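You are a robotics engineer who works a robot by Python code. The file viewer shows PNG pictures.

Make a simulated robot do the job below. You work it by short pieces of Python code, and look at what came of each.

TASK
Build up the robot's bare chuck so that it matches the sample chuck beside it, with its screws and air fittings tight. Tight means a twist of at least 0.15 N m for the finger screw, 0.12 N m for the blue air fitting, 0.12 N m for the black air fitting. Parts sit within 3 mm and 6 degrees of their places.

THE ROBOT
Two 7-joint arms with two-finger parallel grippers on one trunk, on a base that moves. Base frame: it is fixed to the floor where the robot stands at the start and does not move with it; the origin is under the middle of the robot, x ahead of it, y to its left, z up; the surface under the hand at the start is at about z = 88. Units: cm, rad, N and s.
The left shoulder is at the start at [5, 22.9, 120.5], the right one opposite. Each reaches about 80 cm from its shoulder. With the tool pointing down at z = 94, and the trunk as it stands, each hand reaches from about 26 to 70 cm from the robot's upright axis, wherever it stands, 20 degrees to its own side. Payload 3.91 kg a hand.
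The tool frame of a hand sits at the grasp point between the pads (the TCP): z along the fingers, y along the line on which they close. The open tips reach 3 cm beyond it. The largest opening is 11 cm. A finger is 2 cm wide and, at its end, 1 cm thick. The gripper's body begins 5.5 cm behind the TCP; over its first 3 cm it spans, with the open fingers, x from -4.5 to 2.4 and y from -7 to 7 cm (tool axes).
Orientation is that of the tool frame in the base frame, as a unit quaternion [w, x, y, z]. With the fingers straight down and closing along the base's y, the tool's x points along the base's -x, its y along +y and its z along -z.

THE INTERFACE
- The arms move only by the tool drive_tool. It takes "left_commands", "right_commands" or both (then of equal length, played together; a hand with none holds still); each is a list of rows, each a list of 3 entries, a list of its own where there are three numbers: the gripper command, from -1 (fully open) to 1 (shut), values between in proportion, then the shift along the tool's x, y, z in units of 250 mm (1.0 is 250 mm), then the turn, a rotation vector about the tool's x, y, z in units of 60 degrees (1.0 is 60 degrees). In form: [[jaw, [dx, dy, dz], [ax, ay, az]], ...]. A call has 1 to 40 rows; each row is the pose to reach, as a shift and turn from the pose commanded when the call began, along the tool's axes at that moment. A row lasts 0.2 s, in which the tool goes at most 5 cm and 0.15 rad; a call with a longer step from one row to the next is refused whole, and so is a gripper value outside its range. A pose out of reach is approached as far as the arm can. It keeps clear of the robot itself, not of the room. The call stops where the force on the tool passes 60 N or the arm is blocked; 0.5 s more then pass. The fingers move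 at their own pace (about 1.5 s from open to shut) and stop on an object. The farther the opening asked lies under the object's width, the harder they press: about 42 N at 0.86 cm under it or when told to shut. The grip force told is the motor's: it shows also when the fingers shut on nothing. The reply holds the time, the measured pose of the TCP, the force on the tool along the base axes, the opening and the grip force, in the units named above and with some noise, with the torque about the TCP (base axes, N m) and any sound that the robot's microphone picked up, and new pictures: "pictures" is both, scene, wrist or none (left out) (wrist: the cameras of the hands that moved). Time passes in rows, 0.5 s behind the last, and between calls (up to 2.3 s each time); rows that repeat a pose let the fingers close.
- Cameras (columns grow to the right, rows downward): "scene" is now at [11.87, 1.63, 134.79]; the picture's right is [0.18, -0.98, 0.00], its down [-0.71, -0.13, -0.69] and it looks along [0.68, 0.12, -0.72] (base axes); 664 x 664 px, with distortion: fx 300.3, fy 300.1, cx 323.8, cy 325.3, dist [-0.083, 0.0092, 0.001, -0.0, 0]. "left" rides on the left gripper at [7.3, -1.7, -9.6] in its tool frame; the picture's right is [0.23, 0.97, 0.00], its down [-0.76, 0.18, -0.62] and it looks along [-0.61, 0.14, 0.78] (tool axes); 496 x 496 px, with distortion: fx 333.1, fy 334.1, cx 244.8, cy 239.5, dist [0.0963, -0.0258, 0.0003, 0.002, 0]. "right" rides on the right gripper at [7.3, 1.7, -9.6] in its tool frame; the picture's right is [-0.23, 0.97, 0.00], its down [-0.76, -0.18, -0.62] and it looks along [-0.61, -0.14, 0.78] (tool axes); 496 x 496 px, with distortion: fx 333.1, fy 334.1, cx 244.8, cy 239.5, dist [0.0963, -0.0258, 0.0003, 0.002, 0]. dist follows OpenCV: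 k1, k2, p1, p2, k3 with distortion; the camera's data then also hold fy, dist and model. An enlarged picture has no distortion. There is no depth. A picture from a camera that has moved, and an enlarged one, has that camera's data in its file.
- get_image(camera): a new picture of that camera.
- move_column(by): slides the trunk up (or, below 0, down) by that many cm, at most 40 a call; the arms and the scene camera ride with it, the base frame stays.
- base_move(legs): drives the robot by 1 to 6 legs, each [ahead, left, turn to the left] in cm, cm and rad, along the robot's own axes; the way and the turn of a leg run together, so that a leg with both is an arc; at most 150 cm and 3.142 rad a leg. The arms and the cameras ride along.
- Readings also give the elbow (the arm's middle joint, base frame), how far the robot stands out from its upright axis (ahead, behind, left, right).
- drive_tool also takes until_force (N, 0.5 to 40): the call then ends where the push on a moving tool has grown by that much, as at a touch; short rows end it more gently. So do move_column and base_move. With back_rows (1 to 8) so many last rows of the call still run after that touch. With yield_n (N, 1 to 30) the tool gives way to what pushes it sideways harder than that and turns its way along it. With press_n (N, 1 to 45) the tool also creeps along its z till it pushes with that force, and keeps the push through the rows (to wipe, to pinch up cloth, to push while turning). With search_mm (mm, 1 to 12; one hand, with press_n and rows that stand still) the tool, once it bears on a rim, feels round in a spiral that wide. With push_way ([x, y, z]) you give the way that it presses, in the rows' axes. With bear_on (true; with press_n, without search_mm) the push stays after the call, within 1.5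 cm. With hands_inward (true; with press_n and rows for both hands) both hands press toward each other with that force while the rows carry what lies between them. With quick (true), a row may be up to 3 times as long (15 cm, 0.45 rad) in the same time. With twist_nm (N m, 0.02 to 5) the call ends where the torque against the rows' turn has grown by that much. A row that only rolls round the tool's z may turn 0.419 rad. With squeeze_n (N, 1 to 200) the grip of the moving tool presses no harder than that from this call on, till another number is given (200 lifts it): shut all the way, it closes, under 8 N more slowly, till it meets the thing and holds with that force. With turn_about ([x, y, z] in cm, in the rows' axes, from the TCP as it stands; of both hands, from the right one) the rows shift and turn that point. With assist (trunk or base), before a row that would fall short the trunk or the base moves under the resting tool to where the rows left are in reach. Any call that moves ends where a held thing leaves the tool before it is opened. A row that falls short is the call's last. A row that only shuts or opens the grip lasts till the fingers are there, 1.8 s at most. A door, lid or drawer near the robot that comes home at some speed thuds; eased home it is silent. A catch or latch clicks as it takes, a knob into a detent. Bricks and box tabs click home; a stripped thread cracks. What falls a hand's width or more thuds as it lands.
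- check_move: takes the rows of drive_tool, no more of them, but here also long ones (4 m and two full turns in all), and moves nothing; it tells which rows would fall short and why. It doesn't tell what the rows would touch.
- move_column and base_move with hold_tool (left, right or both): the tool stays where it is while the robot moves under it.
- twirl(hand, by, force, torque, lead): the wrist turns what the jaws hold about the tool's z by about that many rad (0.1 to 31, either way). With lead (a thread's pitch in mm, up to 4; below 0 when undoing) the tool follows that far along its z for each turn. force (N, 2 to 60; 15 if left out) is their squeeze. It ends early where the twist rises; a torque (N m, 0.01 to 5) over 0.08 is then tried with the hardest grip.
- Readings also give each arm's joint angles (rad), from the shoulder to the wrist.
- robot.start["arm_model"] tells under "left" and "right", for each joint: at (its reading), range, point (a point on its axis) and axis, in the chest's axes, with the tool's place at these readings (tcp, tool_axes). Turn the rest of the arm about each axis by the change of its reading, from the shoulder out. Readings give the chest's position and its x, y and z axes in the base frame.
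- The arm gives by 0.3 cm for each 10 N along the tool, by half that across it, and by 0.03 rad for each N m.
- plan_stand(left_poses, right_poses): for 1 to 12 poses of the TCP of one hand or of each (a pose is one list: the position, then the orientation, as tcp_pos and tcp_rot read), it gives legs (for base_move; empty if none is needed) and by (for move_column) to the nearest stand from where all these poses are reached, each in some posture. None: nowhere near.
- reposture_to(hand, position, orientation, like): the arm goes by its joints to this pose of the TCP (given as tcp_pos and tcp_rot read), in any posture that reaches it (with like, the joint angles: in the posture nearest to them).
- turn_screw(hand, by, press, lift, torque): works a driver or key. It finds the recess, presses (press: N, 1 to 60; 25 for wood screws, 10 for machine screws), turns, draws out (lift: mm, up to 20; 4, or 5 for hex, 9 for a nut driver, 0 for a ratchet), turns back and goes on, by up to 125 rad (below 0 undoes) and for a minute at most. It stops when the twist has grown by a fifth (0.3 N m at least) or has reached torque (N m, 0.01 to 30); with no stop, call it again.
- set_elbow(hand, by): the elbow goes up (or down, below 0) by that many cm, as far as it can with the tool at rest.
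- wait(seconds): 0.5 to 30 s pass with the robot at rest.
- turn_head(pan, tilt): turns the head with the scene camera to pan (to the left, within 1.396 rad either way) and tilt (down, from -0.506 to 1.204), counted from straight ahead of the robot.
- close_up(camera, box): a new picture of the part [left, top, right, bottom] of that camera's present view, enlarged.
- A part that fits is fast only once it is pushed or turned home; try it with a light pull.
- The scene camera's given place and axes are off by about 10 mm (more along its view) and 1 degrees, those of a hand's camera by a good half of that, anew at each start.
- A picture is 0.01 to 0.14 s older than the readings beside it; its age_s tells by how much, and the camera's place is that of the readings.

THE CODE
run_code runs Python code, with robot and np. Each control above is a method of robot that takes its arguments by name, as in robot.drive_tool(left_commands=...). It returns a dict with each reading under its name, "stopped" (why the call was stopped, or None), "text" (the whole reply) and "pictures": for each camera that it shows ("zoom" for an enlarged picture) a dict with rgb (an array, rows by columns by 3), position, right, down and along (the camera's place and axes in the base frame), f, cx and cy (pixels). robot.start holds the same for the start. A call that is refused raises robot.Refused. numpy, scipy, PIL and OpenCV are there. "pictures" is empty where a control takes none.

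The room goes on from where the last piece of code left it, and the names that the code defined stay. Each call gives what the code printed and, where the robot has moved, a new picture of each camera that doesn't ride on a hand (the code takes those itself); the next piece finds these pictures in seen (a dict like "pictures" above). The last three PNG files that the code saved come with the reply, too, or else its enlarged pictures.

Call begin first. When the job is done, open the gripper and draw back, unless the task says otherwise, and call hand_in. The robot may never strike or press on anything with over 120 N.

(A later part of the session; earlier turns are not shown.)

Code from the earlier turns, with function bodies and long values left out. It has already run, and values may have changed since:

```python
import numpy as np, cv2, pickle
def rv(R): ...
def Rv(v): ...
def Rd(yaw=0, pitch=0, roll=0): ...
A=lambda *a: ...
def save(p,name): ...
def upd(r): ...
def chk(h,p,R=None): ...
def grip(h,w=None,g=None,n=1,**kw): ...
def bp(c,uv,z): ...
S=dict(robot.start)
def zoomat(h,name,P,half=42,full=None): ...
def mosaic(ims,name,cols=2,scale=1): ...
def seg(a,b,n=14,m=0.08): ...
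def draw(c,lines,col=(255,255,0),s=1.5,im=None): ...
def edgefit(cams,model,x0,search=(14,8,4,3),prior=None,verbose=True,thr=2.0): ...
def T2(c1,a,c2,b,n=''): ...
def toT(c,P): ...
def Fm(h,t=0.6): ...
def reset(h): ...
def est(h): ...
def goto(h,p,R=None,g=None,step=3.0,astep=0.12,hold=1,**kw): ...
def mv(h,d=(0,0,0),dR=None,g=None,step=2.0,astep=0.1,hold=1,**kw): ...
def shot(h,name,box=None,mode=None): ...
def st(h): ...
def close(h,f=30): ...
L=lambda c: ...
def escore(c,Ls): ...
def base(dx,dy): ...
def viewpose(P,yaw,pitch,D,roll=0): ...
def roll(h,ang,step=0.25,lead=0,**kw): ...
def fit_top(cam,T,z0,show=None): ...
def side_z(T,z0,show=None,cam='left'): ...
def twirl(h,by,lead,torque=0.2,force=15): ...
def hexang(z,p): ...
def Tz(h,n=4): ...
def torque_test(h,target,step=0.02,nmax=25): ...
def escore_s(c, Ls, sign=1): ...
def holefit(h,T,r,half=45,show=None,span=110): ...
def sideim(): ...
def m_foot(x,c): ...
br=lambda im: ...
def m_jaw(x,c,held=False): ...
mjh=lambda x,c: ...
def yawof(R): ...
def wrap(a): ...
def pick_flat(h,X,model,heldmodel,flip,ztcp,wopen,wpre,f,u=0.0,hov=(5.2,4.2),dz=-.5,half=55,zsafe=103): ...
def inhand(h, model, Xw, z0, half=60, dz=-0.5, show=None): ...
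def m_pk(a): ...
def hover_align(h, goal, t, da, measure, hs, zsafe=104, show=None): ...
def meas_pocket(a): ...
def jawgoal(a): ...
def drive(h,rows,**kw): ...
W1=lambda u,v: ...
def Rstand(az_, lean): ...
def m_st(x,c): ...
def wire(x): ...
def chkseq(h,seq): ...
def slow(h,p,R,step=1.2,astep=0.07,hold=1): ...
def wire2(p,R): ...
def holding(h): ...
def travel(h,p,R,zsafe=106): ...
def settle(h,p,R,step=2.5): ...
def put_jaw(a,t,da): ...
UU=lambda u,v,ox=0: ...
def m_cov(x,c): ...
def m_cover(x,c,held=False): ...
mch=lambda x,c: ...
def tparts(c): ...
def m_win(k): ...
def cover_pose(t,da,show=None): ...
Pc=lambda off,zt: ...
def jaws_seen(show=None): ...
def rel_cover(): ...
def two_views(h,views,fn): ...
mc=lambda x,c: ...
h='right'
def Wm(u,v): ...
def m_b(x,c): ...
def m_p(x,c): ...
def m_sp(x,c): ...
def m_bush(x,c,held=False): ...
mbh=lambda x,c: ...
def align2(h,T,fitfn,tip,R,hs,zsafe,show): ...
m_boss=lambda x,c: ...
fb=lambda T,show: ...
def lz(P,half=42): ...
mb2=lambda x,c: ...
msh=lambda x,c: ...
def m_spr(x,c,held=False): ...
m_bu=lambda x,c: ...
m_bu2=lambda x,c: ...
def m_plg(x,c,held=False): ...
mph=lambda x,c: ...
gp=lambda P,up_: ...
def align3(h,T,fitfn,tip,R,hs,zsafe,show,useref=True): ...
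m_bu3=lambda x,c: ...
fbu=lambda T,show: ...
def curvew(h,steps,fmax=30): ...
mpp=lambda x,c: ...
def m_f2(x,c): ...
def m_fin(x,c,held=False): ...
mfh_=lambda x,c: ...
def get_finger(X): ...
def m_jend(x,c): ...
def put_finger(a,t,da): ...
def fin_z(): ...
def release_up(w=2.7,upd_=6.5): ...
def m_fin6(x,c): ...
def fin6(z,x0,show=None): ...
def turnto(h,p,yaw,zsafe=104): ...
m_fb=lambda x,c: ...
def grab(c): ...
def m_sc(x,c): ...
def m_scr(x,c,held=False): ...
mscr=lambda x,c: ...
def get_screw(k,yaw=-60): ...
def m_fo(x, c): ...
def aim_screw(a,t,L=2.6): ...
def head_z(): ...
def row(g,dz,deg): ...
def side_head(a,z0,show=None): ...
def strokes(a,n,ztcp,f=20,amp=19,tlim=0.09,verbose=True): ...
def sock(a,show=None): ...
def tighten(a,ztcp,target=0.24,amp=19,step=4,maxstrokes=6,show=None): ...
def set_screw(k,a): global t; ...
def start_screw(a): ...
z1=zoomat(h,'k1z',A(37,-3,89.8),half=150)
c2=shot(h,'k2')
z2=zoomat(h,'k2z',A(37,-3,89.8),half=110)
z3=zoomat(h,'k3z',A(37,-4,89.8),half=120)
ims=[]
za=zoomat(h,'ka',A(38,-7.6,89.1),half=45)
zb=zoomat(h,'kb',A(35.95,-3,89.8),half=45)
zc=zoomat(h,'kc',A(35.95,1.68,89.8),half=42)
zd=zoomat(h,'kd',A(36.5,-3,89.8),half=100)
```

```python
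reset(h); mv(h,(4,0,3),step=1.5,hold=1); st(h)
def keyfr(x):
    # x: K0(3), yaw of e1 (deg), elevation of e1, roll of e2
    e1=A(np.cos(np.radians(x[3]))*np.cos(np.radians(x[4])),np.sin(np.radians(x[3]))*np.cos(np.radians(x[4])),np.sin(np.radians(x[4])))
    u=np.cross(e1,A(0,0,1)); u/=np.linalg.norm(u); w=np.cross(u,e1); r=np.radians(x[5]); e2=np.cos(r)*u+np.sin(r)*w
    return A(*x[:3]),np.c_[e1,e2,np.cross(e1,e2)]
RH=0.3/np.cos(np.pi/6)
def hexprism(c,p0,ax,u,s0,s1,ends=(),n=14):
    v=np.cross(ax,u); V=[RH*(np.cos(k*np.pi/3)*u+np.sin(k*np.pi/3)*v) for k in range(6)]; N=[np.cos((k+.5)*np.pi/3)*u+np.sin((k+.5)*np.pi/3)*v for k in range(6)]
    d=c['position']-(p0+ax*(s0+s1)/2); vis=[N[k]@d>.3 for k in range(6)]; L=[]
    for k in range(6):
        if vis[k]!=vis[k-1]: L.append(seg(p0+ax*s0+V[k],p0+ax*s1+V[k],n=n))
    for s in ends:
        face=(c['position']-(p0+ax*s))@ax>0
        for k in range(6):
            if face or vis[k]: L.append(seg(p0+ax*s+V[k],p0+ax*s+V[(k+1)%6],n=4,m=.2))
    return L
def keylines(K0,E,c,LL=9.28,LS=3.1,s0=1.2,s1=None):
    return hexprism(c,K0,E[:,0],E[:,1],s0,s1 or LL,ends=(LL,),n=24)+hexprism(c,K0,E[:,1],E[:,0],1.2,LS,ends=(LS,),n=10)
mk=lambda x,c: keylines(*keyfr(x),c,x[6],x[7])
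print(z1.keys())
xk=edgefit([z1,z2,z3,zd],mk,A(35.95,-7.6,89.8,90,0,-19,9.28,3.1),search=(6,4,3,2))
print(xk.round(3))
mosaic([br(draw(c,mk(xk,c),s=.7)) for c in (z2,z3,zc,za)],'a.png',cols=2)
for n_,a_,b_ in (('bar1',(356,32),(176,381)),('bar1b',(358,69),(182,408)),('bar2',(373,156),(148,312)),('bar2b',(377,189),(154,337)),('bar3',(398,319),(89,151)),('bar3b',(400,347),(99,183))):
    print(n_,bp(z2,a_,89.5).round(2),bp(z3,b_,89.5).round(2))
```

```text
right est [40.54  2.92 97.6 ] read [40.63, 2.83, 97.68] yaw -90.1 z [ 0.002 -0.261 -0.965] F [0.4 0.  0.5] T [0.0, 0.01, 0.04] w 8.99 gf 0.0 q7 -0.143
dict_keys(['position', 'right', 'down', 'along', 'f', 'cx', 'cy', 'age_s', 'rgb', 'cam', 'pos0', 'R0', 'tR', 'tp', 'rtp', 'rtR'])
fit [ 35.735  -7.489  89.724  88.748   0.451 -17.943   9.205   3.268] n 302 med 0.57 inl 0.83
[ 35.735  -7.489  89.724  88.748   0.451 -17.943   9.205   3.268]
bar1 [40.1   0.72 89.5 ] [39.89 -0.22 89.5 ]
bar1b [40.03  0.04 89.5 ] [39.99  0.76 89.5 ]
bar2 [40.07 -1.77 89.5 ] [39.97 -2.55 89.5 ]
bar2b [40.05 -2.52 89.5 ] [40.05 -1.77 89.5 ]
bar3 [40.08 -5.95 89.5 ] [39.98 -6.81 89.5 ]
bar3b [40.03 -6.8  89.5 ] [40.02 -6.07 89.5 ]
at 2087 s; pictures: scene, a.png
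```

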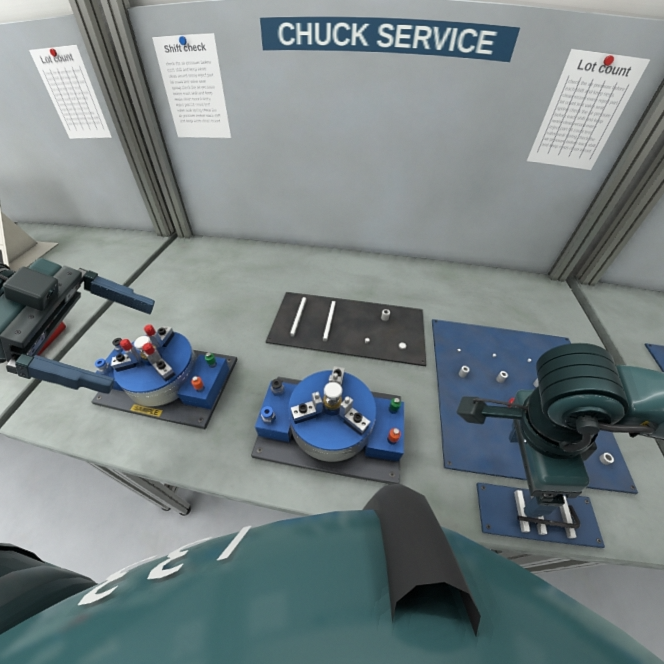

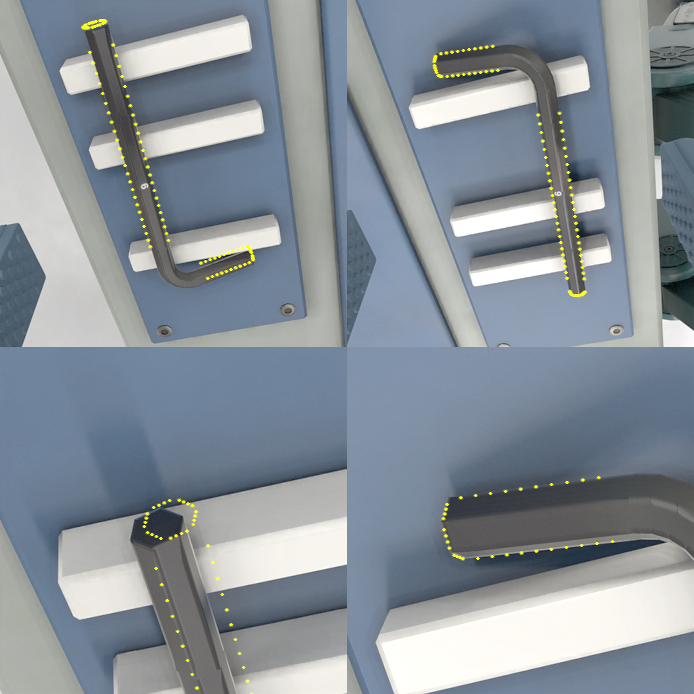

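```python
xk=edgefit([z1,z2,z3,za,zb],mk,xk,search=(4,3,2)); K0r,Er=keyfr(xk); LL,LS=xk[6],xk[7]; print(K0r,Er.round(3))
# giver: tool x = e1 ; e2 = cos30*y + sin30*z
def giverR(E):
    e1,e2=E[:,0],E[:,1]; n=np.cross(e1,e2)
    y=np.cos(np.pi/6)*e2-np.sin(np.pi/6)*n; return np.c_[e1,y,np.cross(e1,y)]
Rg=giverR(Er); print(Rg.round(3), Rg.T@Er)
SG=3.55; DG=2.0
pg=K0r+SG*Er[:,0]-DG*Rg[:,2]; print('pick TCP',pg)
print(chkseq('right',[(pg+A(2,0,6),Rg),(pg-4*Rg[:,2],Rg),(pg,Rg)]))
def hand_over(K0,az,beta):
    # az: azimuth of e1 (deg), beta: how far e1 points down
    e1=A(np.cos(np.radians(az))*np.cos(np.radians(beta)),np.sin(np.radians(az))*np.cos(np.radians(beta)),-np.sin(np.radians(beta)))
    y=np.cross(A(0,0,-1),e1); y/=np.linalg.norm(y); z=np.cross(e1,y); R1=np.c_[e1,y,z]
    e2=np.cos(np.pi/6)*y+np.sin(np.pi/6)*z
    R2=np.c_[-e2,np.cross(e1,-e2),e1]
    return (K0+SG*e1-DG*z,R1),(K0-0.65*e1,R2)
for az,be in ((-50,30),(-60,30),(-70,30),(-60,15)):
    (p1,R1),(p2,R2)=hand_over(A(52,13,105),az,be)
    print(az,be,p1.round(1),yawof(R1),p2.round(1))
    print('  R',chkseq('right',[(A(48,3,104),Rd(-90)),(A(50,6,104),Rd(-170)),(p1,R1)]))
    print('  L',chkseq('left',[(A(50,45,112),Rd(-90,40)),(p2-12*R2[:,2],R2),(p2,R2)]))
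```

```text
fit [ 35.721  -7.501  89.877  88.593  -1.273 -17.736   9.238   3.236] n 327 med 0.48 inl 0.84
[35.72144815 -7.50144307 89.87663162] [[ 0.025  0.952 -0.305]
 [ 0.999 -0.03  -0.014]
 [-0.022 -0.305 -0.952]]
[[ 0.025  0.977  0.212]
 [ 0.999 -0.019 -0.027]
 [-0.022  0.212 -0.977]] [[ 1.         0.         0.       ]
 [ 0.         0.8660254 -0.5      ]
 [ 0.         0.5        0.8660254]]
pick TCP [35.38497363 -3.89954038 91.75162012]
right hand would fall short: row 1, 2, 3 (row 1: joint 4 at its end (1 is at the shoulder); short by 4.4 cm and 0.192 rad; the last pose is in reach with the trunk moved by 5.0 cm; with assist the robot looks for a place from which the rows are in reach)
-50 30 [ 54.6   9.9 105. ] 130.0 [ 51.6  13.4 105.3]
  R every row is in reach
  L every row is in reach
-60 30 [ 54.    9.5 105. ] 120.00000000000001 [ 51.7  13.5 105.3]
  R every row is in reach
  L every row is in reach
-70 30 [ 53.4   9.2 105. ] 110.00000000000001 [ 51.8  13.5 105.3]
  R every row is in reach
  L every row is in reach
-60 15 [ 54.    9.6 106. ] 120.00000000000001 [ 51.7  13.5 105.2]
  R every row is in reach
  L every row is in reach
at 2087 s; pictures: scene
```

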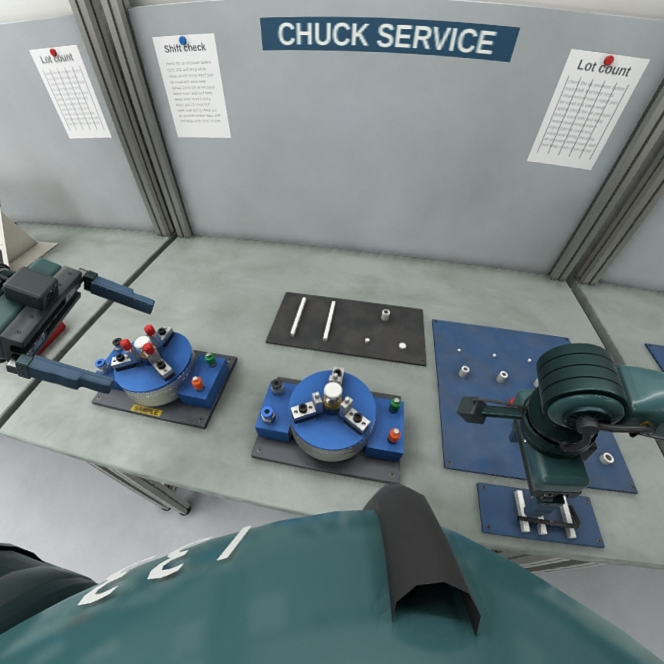

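```python
r=robot.move_column(by=15); upd(r); print(r['stopped'], S['chest position']); reset('right'); reset('left'); st('right'); st('left')
xk[4]=-0.3; xk[2]=89.82; K0r,Er=keyfr(xk); Rg=giverR(Er); pg=K0r+SG*Er[:,0]-DG*Rg[:,2]
print(chkseq('right',[(A(42,-3,106),Rd(-90)),(pg+A(2,0,6),Rg),(pg-4*Rg[:,2],Rg),(pg,Rg)]))
```

```text
None [11.14, 25.66, 128.19]
right est [ 40.64   2.92 103.01] read [40.62, 2.95, 102.96] yaw -90.0 z [ 0.002 -0.261 -0.965] F [-0.2 -0.1  1. ] T [0.04, -0.04, -0.02] w 8.99 gf 0.1 q7 -0.143
left est [ 40.59  55.95 118.01] read [40.71, 56.02, 118.0] yaw -78.2 z [ 0.172 -0.832 -0.527] F [ 0.4  0.  -0.2] T [-0.01, 0.01, 0.03] w 10.99 gf 0.0 q7 -1.428
right hand would fall short: row 2, 3 (row 2: joint 4 at its end (1 is at the shoulder); short by 2.0 cm and 0.052 rad; another posture of the arm reaches the last pose; with assist the robot looks for a place from which the rows are in reach)
at 2089 s; pictures: scene
```

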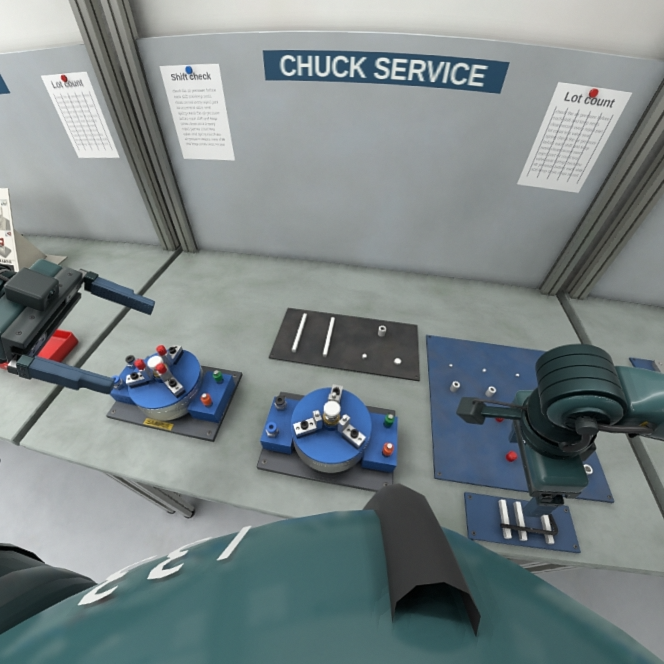

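```python
base(-6,0); st('right'); st('left'); print(S['chest position'],S['chest axes'])
print(chkseq('right',[(A(42,-3,104),Rd(-90)),(pg+A(2,0,8),Rg),(pg-6*Rg[:,2],Rg),(pg,Rg)]))
```

```text
base [4.67, 25.35, 0.003] [4.86, 25.67, 128.13]
right est [ 34.52   3.01 103.08] read [34.44, 3.03, 103.1] yaw -90.0 z [-0.    -0.258 -0.966] F [-0.5  0.9  0.5] T [-0.01, -0.02, -0.02] w 8.99 gf 0.0 q7 -0.145
left est [ 34.32  55.9  118.14] read [34.46, 56.21, 118.18] yaw -78.1 z [ 0.173 -0.832 -0.527] F [0.6 0.4 0.4] T [0.01, -0.02, -0.03] w 10.99 gf 0.0 q7 -1.426
[4.86, 25.67, 128.13] [[1.0, 0.0033, 0.0], [-0.0033, 1.0, 0.0], [0.0, 0.0, 1.0]]
every row is in reach
at 2091 s; pictures: scene
```

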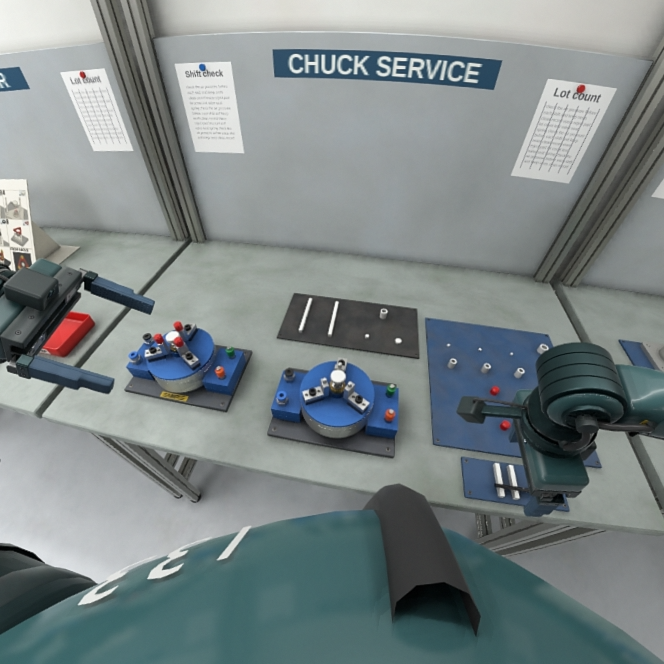

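```python
h='right'
travel(h,A(37.4,-3.9,100),Rg,zsafe=100)
settle(h,pg-4.5*Rg[:,2],Rg); zk=zoomat(h,'zk',K0r+4.5*Er[:,0],half=125)
def fitkey(z,x0,prior=None,rng=.4):
    best=max([(escore(z,mk(x0+A(dx,dy,0,0,0,0,0,0),z)),dx,dy) for dx in np.arange(-rng,rng+.01,.04) for dy in np.arange(-rng,rng+.01,.08)])
    x=x0+A(best[1],best[2],0,0,0,0,0,0)
    return edgefit([z],mk,x,search=(4,3,2),prior=prior or [1,1,.003,3,.01,.01,.001,.001])
x2=fitkey(zk,xk); ims=[br(draw(zk,mk(x2,zk),s=1))]
grip(h,2.2); settle(h,pg-2.5*Rg[:,2]+A(*(x2-xk)[:2],0),Rg); zk2=zoomat(h,'zk',K0r+4.5*Er[:,0],half=135); x3=fitkey(zk2,x2); ims.append(br(draw(zk2,mk(x3,zk2),s=1)))
mosaic(ims,'a.png'); st(h)
```

```text
fit [ 35.633  -7.525  89.819  88.464  -0.3   -17.737   9.238   3.236] n 111 med 0.77 inl 0.81
fit [ 35.706  -7.564  89.819  88.726  -0.3   -17.737   9.238   3.236] n 80 med 0.45 inl 0.95
right est [34.76 -3.93 94.2 ] read [34.79, -3.9, 94.18] yaw -91.3 z [ 0.212 -0.01  -0.977] F [ 0.  -0.5 -0.7] T [0.01, -0.01, -0.01] w 2.21 gf 0.1 q7 -0.389
at 2100 s; pictures: scene, a.png
```

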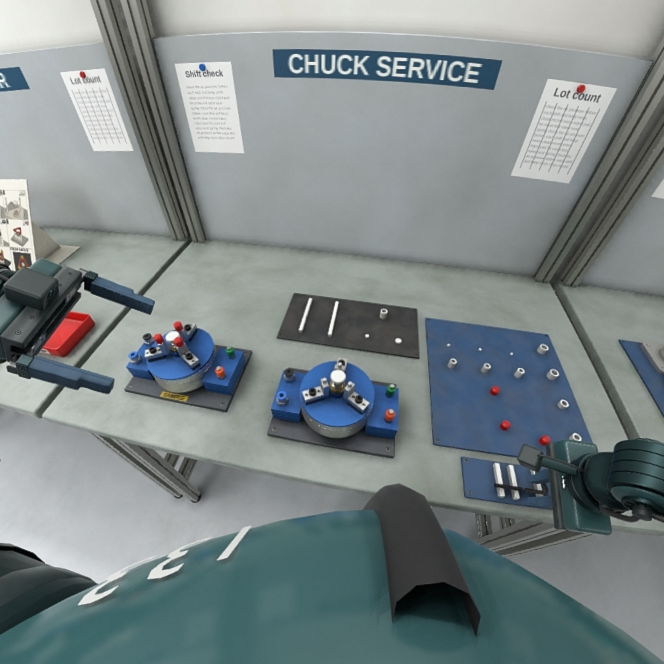

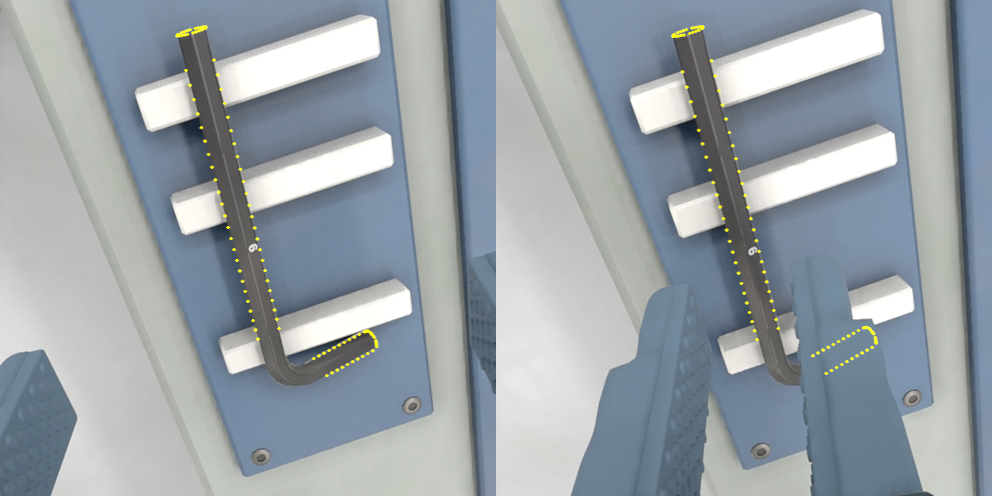

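```python
xk_home=(x2+x3)/2; K0r,Er=keyfr(xk_home); Rg=giverR(Er); DG=2.15; pg=K0r+SG*Er[:,0]-DG*Rg[:,2]
grip(h,1.5)
r=goto(h,pg,Rg,step=.4,hold=2,until_force=5); print(r['stopped']); st(h)
zk=zoomat(h,'zk',K0r+5.5*Er[:,0],half=140); x4=fitkey(zk,xk_home,prior=[1,1,.003,1,.01,.01,.001,.001],rng=.2); K4,E4=keyfr(x4); print('key in tool',toT(zk,K4+SG*E4[:,0]).round(3))
ims=[br(draw(zk,mk(x4,zk),s=1))]
assert not r['stopped']
close(h,10); st(h); close(h,200); st(h); PG=est(h)
zk=zoomat(h,'zk',K0r+5.5*Er[:,0],half=140); ims.append(br(draw(zk,mk(x4,zk),s=1)))
mv(h,-1.5*Rg[:,2],step=.3,hold=2); st(h)
zk=zoomat(h,'zk',K0r+5.5*Er[:,0]-1.5*Rg[:,2],half=140); ims.append(br(zk['rgb']))
mosaic(ims,'a.png',cols=3)
```

```text
>> stopped in row 8 (right hand): the force on the tool changed by as much as was asked; the commanded pose now lies on the row's line, as far along as the tool got
stopped in row 8 (right hand): the force on the tool changed by as much as was asked; the commanded pose now lies on the row's line, as far along as the tool got
right est [35.27 -3.93 91.83] read [35.21, -3.97, 91.88] yaw -91.2 z [ 0.213 -0.014 -0.977] F [-0.5  0.7  0.2] T [0.03, 0.01, -0.03] w 1.43 gf 0.1 q7 -0.372
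fit [ 35.612  -7.63   89.819  88.331  -0.3   -17.737   9.238   3.236] n 94 med 0.64 inl 0.8
key in tool [-0.126  0.007  2.083]
Traceback (most recent call last):
  File "code162", line 6, in <module>
    assert not r['stopped']
           ^^^^^^^^^^^^^^^^
AssertionError
at 2102 s; pictures: scene, 4222_zoom.png
```

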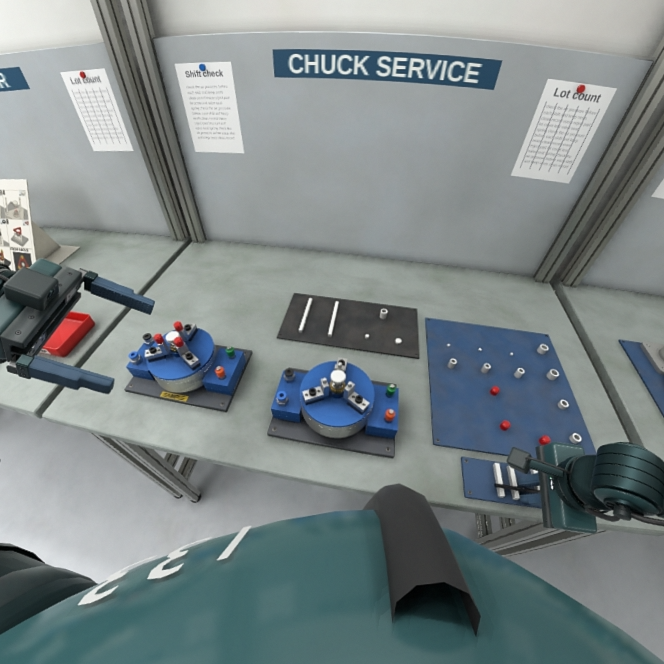

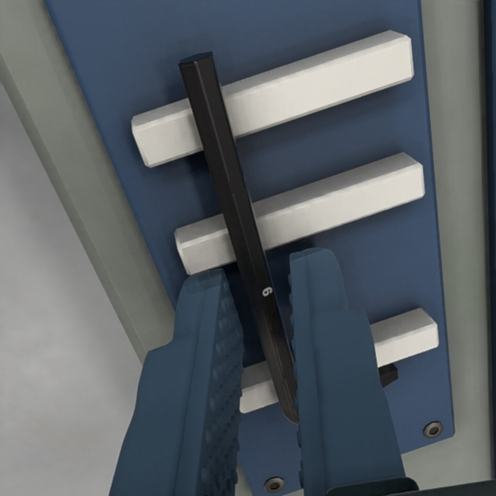

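```python
mv(h,-0.07*Rg[:,2],hold=2); st(h)
ims=[]
close(h,10); st(h); close(h,200); st(h); PG=est(h)
zk=zoomat(h,'zk',K0r+5.5*Er[:,0],half=140); ims.append(br(draw(zk,mk(x4,zk),s=1)))
mv(h,-1.5*Rg[:,2],step=.3,hold=2); st(h)
zk=zoomat(h,'zk',K0r+5.5*Er[:,0]-1.5*Rg[:,2],half=140); ims.append(br(zk['rgb']))
mosaic(ims,'a.png',cols=2)
```

```text
right est [35.25 -3.93 91.9 ] read [35.11, -3.89, 91.91] yaw -91.2 z [ 0.213 -0.014 -0.977] F [ 0.4 -0.1  0.1] T [0.01, -0.02, 0.02] w 1.43 gf 0.1 q7 -0.37
right est [35.25 -3.93 91.9 ] read [35.09, -3.89, 91.92] yaw -91.2 z [ 0.213 -0.014 -0.977] F [-0.1 -1.2 -0.1] T [-0.03, -0.02, -0.03] w 0.59 gf 10.3 q7 -0.37
right est [35.25 -3.93 91.9 ] read [35.09, -3.89, 91.92] yaw -91.2 z [ 0.213 -0.014 -0.977] F [ 0.3 -0.7 -0.8] T [0.0, 0.0, -0.01] w 0.53 gf 42.0 q7 -0.37
right est [34.96 -3.83 93.52] read [34.91, -3.95, 93.47] yaw -91.2 z [ 0.214 -0.015 -0.977] F [-0.2  0.1 -0.6] T [0.0, 0.01, -0.02] w 0.53 gf 41.5 q7 -0.38
at 2108 s; pictures: scene, a.png
```

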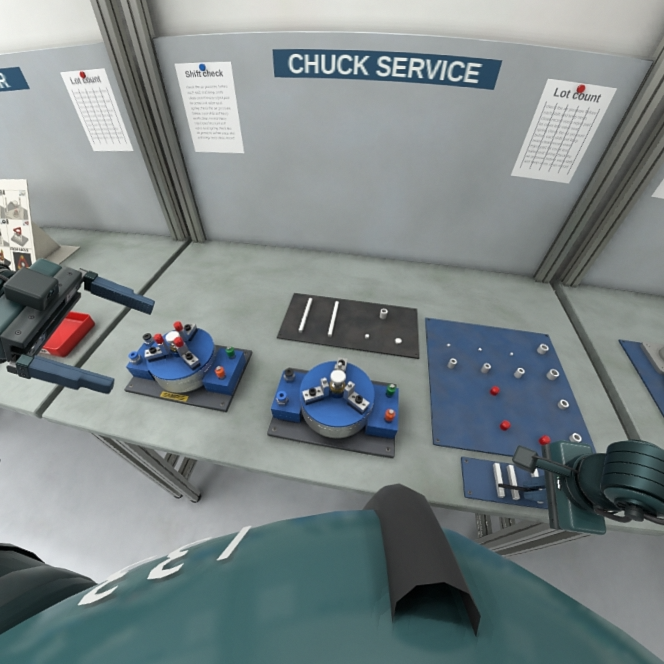

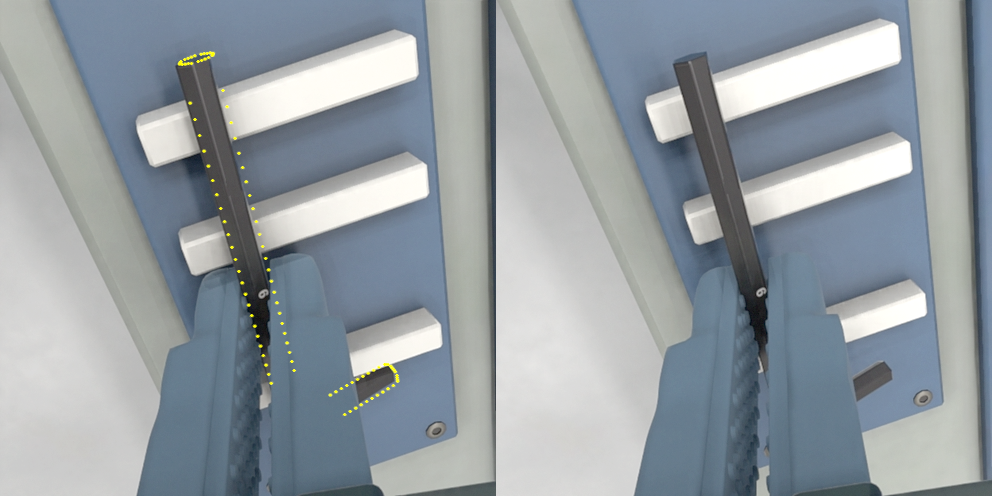

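```python
HK=A(52,12,105); HO=hand_over(HK,-60,30); (p1,R1),(p2,R2)=HO
slow(h,pg-7*Rg[:,2],Rg,step=.8)
seqR=[(A(42,-1,102),Rd(-100)),(A(50,5,104),Rd(-170)),(p1,R1)]
t=chkseq('right',seqR); print(t); assert 'every row' in t
for p,R in seqR: slow(h,p,R,step=1.2,astep=.07)
settle(h,p1,R1); st(h)
h='left'; grip(h,3.0)
seqL=[(A(44,46,118),Rd(-90,45)),(p2-18*R2[:,2]+A(0,0,3),R2),(p2-10*R2[:,2],R2)]
t=chkseq('left',seqL+[(p2,R2)]); print(t); assert 'every row' in t
for p,R in seqL:
    r=goto(h,p,R,step=2.5,astep=.1,hold=1); assert not r['stopped']
settle(h,*seqL[-1]); st(h)
cl=shot('left','cl'); cr=shot('right','cr'); mosaic([br(cl['rgb']),br(cr['rgb'])],'a.png')
```

```text
every row is in reach
right est [ 54.07   8.41 105.09] read [54.11, 8.21, 104.96] yaw 120.0 z [-0.25   0.433 -0.866] F [ 0.6  0.2 -0.5] T [-0.01, 0.0, -0.02] w 0.53 gf 42.2 q7 1.691
every row is in reach
left est [ 47.39  19.99 110.32] read [47.51, 20.06, 110.46] yaw 160.9 z [ 0.433 -0.75  -0.5  ] F [-0.3 -0.6  0.5] T [0.01, -0.01, -0.02] w 2.99 gf 0.1 q7 -1.506
at 2130 s; pictures: scene, a.png
```

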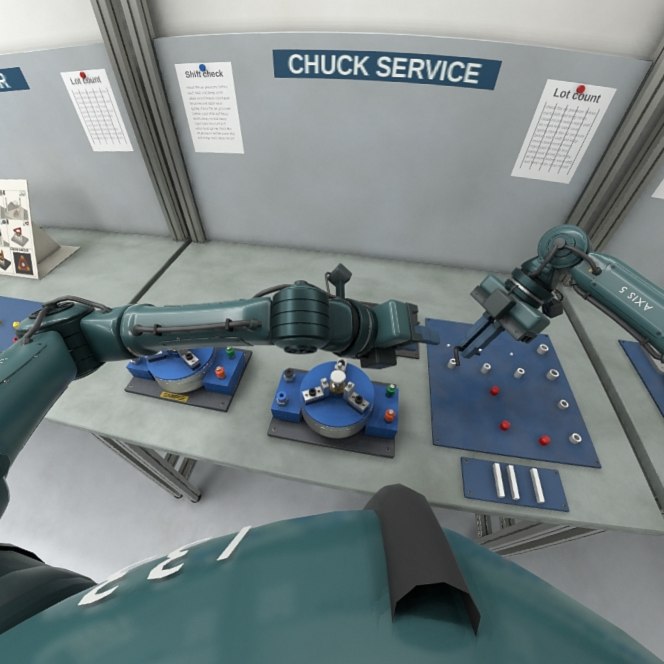

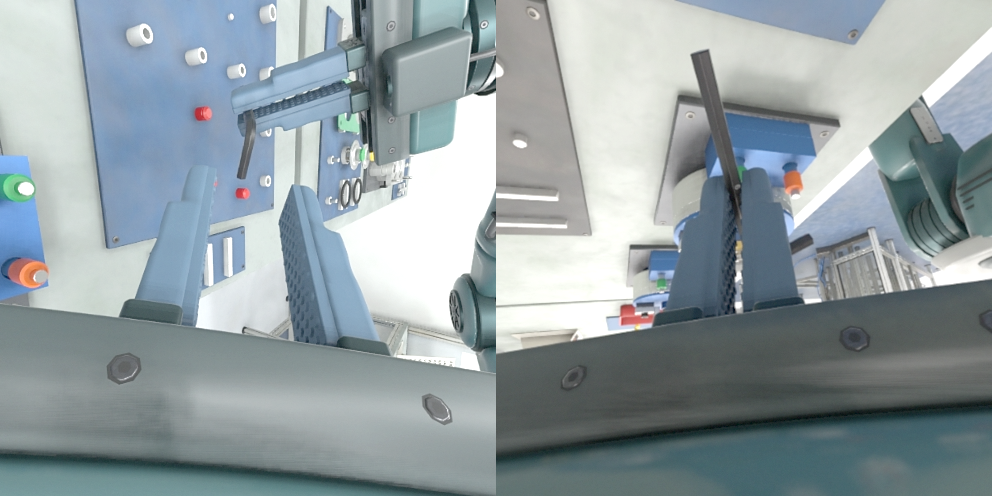

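```python
def keypose_from_right():
    p,R=est('right'); e1=R[:,0]; e2=np.cos(np.pi/6)*R[:,1]+np.sin(np.pi/6)*R[:,2]
    return p+2.15*R[:,2]-3.67*e1, np.c_[e1,e2,np.cross(e1,e2)]
Kp,Ep=keypose_from_right()
def kpose(x): return Kp+Ep@x[:3], Ep@Rv(np.radians(x[3:6]))
def mk2(x,c):
    K,E=kpose(x); L=hexprism(c,K,E[:,1],E[:,0],1.2,LS,ends=(LS,),n=12)
    if c['cam']=='right': L=L[2:]+hexprism(c,K,E[:,0],E[:,1],5.5,LL,ends=(LL,),n=16)
    else: L+=hexprism(c,K,E[:,0],E[:,1],1.2,2.5,n=8)
    return L
settle('left',p2-5.0*R2[:,2],R2)
zl=zoomat('left','zl',Kp+Ep@A(1,1,0),half=70); zr=zoomat('right','zr',Kp+Ep@A(4.5,0.5,0),half=140)
x0=np.zeros(6); mosaic([br(draw(c,mk2(x0,c),s=1)) for c in (zl,zr)],'a.png')
```

```text
at 2132 s; pictures: scene, a.png
```

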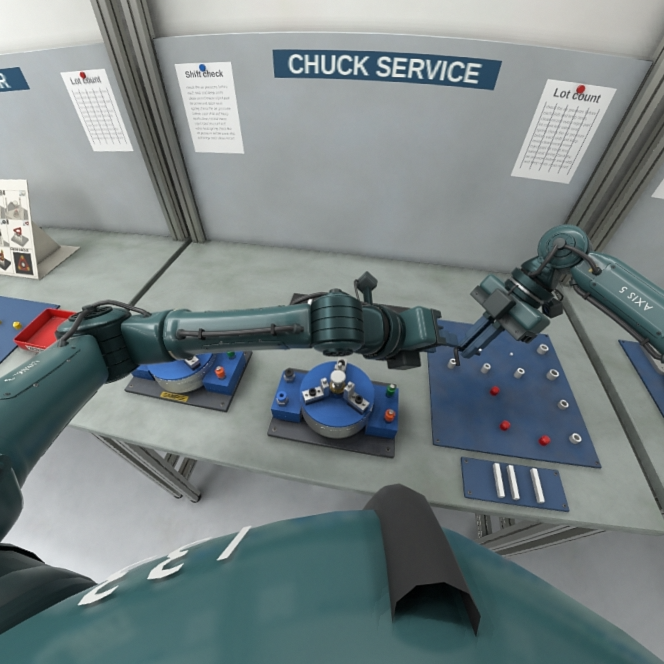

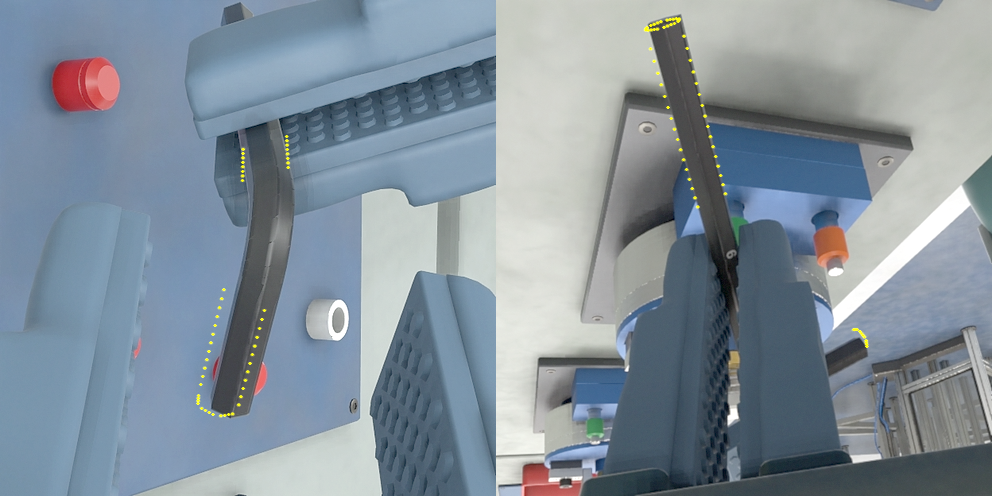

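```python
best=max([(escore(zl,mk2(x,zl))+escore(zr,mk2(x,zr)),*x) for x in [A(0,0,dz,rl,0,0) for dz in np.arange(-.3,.31,.05) for rl in np.arange(-10,10.1,1)]]); print(np.round(best,2))
xh=edgefit([zl,zr],mk2,A(*best[1:]),search=(8,5,3,2),prior=[.3,.15,.3,10,5,5])
Kh,Eh=kpose(xh); mosaic([br(draw(c,mk2(xh,c),s=1)) for c in (zl,zr)],'a.png')
pR,RR=est('right'); print('in right tool',RR.T@(Kh-pR),(RR.T@Eh).round(3))
R2n=np.c_[-Eh[:,1],np.cross(Eh[:,0],-Eh[:,1]),Eh[:,0]]; p2n=Kh-0.65*Eh[:,0]; print(p2n-p2,np.degrees(rv(R2.T@R2n)))
```

```text
[ 1.36  0.    0.   -0.1  -2.    0.    0.  ]
fit [ 0.004 -0.116 -0.164  0.219 -5.547  2.864] n 126 med 0.51 inl 0.88
in right tool [-3.66559001 -0.01832727  1.9502022 ] [[ 0.994 -0.05  -0.097]
 [-0.005  0.864 -0.503]
 [ 0.109  0.501  0.859]]
[ 0.03209334 -0.02584886  0.29003779] [ 5.54725621 -2.86383048  0.21928062]
at 2132 s; pictures: a.png
```

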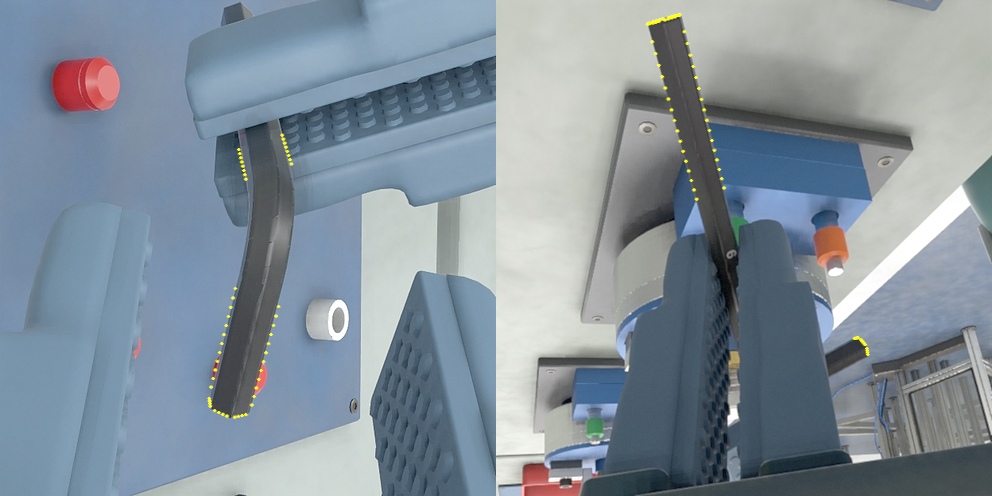

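```python
h='left'; p2n=Kh-0.85*Eh[:,0]
settle(h,p2n-3.6*R2n[:,2],R2n); grip(h,1.9)
zl=zoomat('left','zl',Kp+Ep@A(1,1,0),half=75); zr=zoomat('right','zr',Kp+Ep@A(4.5,0.5,0),half=140)
xh2=edgefit([zl,zr],mk2,xh,search=(6,4,3,2),prior=[.3,.15,.3,10,5,5]); Kh,Eh=kpose(xh2); print('K in left',toT(zl,Kh).round(3), (zl['tR'].T@Eh).round(3))
ims=[br(draw(c,mk2(xh2,c),s=1)) for c in (zl,zr)]
assert np.abs(xh2-xh)[:3].max()<.2
R2n=np.c_[-Eh[:,1],np.cross(Eh[:,0],-Eh[:,1]),Eh[:,0]]; p2n=Kh-0.85*Eh[:,0]
r=goto(h,p2n,R2n,step=.4,hold=2,until_force=4); st(h); st('right')
zl=zoomat('left','zl',Kp+Ep@A(3,1,0),half=100); zr=zoomat('right','zr',Kp+Ep@A(4.5,0.5,0),half=140)
ims+=[br(draw(c,mk2(xh2,c),s=1)) for c in (zl,zr)]
mosaic(ims,'a.png')
zs=zoomat('scene','zs',Kh,half=56); save(br(zs['rgb']),'b.png')
```

```text
fit [ 0.016 -0.106 -0.256 -0.05  -5.267  2.419] n 126 med 0.55 inl 0.81
K in left [-0.009  0.093  4.453] [[ 0.008 -1.    -0.005]
 [ 0.005  0.005 -1.   ]
 [ 1.     0.008  0.005]]
left est [ 51.62  12.53 105.8 ] read [51.71, 12.55, 105.87] yaw 165.7 z [ 0.414 -0.698 -0.585] F [-0.5  0.2  0.5] T [0.0, 0.0, 0.01] w 1.9 gf 0.0 q7 -1.559
right est [ 54.07   8.41 105.09] read [54.11, 8.2, 104.94] yaw 120.0 z [-0.25   0.433 -0.866] F [-1.2  0.3 -0.7] T [-0.04, 0.02, 0.01] w 0.53 gf 41.7 q7 1.689
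at 2137 s; pictures: scene, a.png, b.png
```

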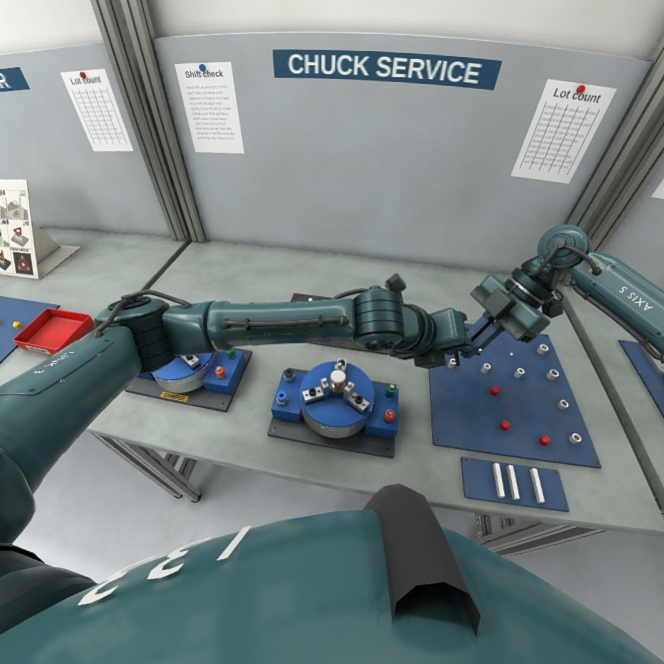

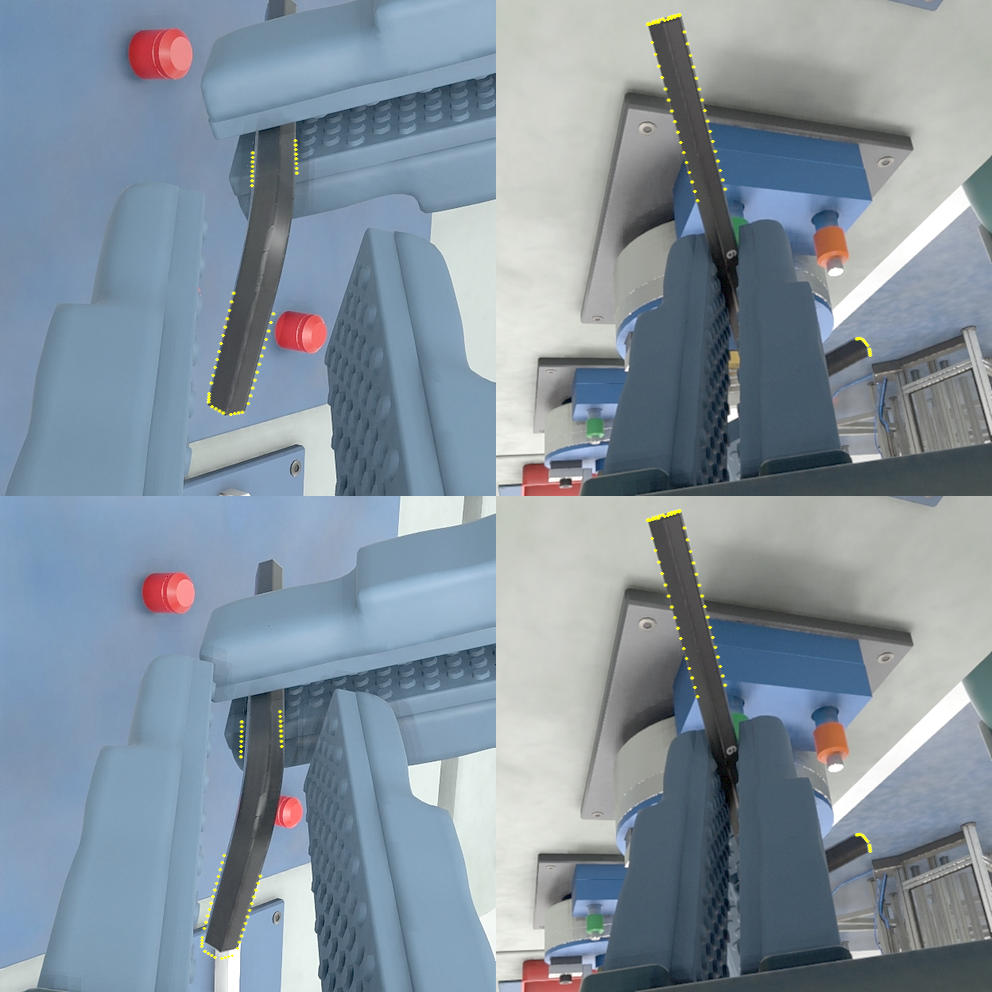

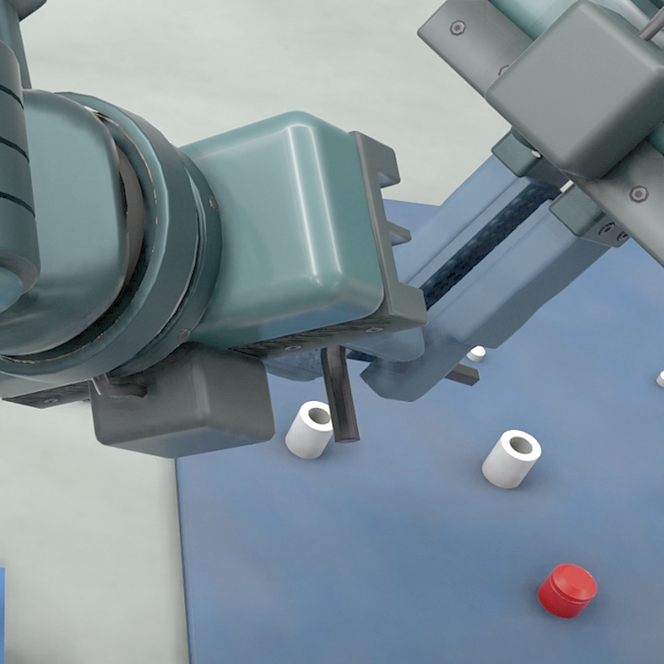

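```python
h='left'; close(h,10); st('left'); st('right')
F=Fm('left',.6); print(F)
if np.linalg.norm(F)>3:
    mv('left',F*0.008,hold=2); st('left')
close(h,200); st('left'); st('right')
HOsave=dict(R=est('right'),L=est('left'))
zl=zoomat('left','zl',Kp+Ep@A(3,1,0),half=100); zr=zoomat('right','zr',Kp+Ep@A(4.5,0.5,0),half=140)
mosaic([br(draw(c,mk2(xh2,c),s=1)) for c in (zl,zr)],'a.png')
```

```text
left est [ 51.62  12.53 105.8 ] read [51.7, 12.53, 105.9] yaw 165.7 z [ 0.414 -0.698 -0.585] F [-0.1  0.   0.7] T [-0.09, -0.05, -0.06] w 0.59 gf 11.7 q7 -1.56
right est [ 54.07   8.41 105.09] read [54.1, 8.21, 104.92] yaw 120.0 z [-0.25   0.433 -0.866] F [ 0.5  1.1 -1. ] T [0.08, 0.01, 0.01] w 0.53 gf 42.2 q7 1.688
[-0.9  -0.6   0.63]
left est [ 51.62  12.53 105.8 ] read [51.69, 12.52, 105.86] yaw 165.7 z [ 0.414 -0.698 -0.585] F [ 0.  -1.1  2.2] T [-0.12, -0.08, -0.08] w 0.53 gf 41.5 q7 -1.56
right est [ 54.07   8.41 105.09] read [54.12, 8.2, 104.95] yaw 120.0 z [-0.25   0.433 -0.866] F [ 0.6  0.8 -2.1] T [0.02, 0.0, 0.03] w 0.53 gf 42.3 q7 1.688
at 2140 s; pictures: scene, a.png
```

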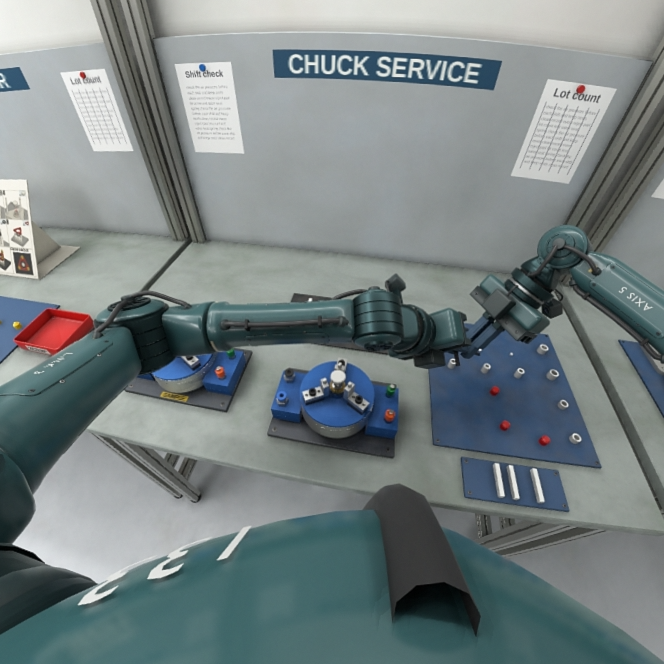

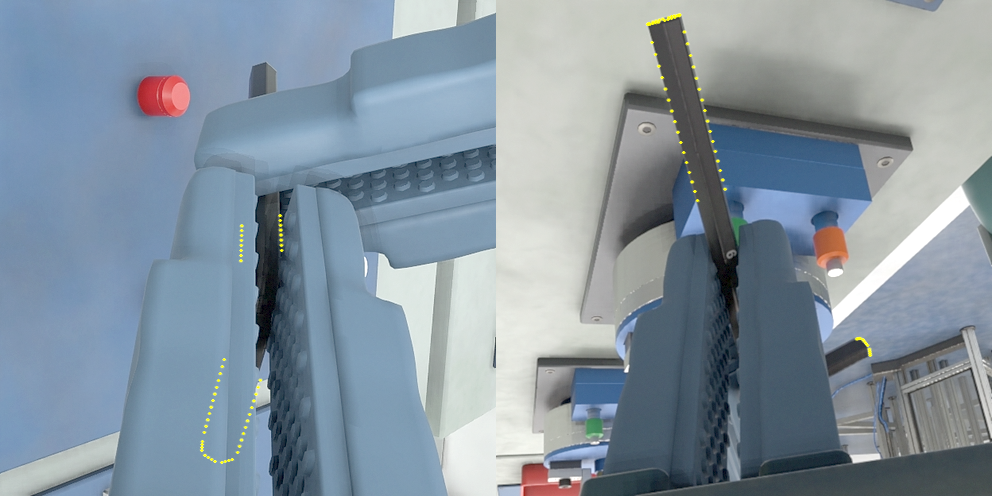

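```python
h='right'; grip(h,1.8); st('right'); st('left')
pR,RR=est('right'); goto('right',pR-3.0*RR[:,2],RR,step=.7,hold=2); grip('right',7)
KT=A(0,0,.85); ET=A([0,-1,0],[0,0,-1],[1,0,0])   # key frame in the left tool (columns e1,e2,e3)
def kposeL(x,c=None):
    p,R=(c['tp'],c['tR']) if c is not None and c['cam']=='left' else est('left')
    return p+R@(KT+x[:3]), R@Rv(np.radians(x[3:6]))@ET
def mk3(x,c):
    K,E=kposeL(x,c); L=hexprism(c,K,E[:,0],E[:,1],2.8,LL,ends=(LL,),n=24)
    if c['cam']!='left': L+=hexprism(c,K,E[:,1],E[:,0],1.6,LS,ends=(LS,),n=10)
    return L
K,E=kposeL(np.zeros(6))
zl=zoomat('left','zl',K+E@A(5,0,0),half=60); zr=zoomat('right','zr',K+E@A(4.5,0.5,0),half=130)
xl=edgefit([zl,zr],mk3,np.zeros(6),search=(8,5,3,2),prior=[.3,.1,.3,3,5,3])
mosaic([br(draw(c,mk3(xl,c),s=1)) for c in (zl,zr)],'a.png')
```

```text
right est [ 54.07   8.41 105.09] read [54.12, 8.21, 104.99] yaw 120.0 z [-0.25   0.433 -0.866] F [-0.4  0.3  0.8] T [-0.02, -0.01, 0.01] w 1.82 gf 0.0 q7 1.689
left est [ 51.62  12.53 105.8 ] read [51.72, 12.59, 105.83] yaw 165.7 z [ 0.414 -0.698 -0.585] F [-0.2  0.1  0. ] T [0.0, -0.02, -0.01] w 0.53 gf 41.8 q7 -1.56
fit [ 0.035 -0.128  0.034 -0.911  0.23   0.532] n 154 med 0.5 inl 0.84
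at 2144 s; pictures: scene, a.png
```

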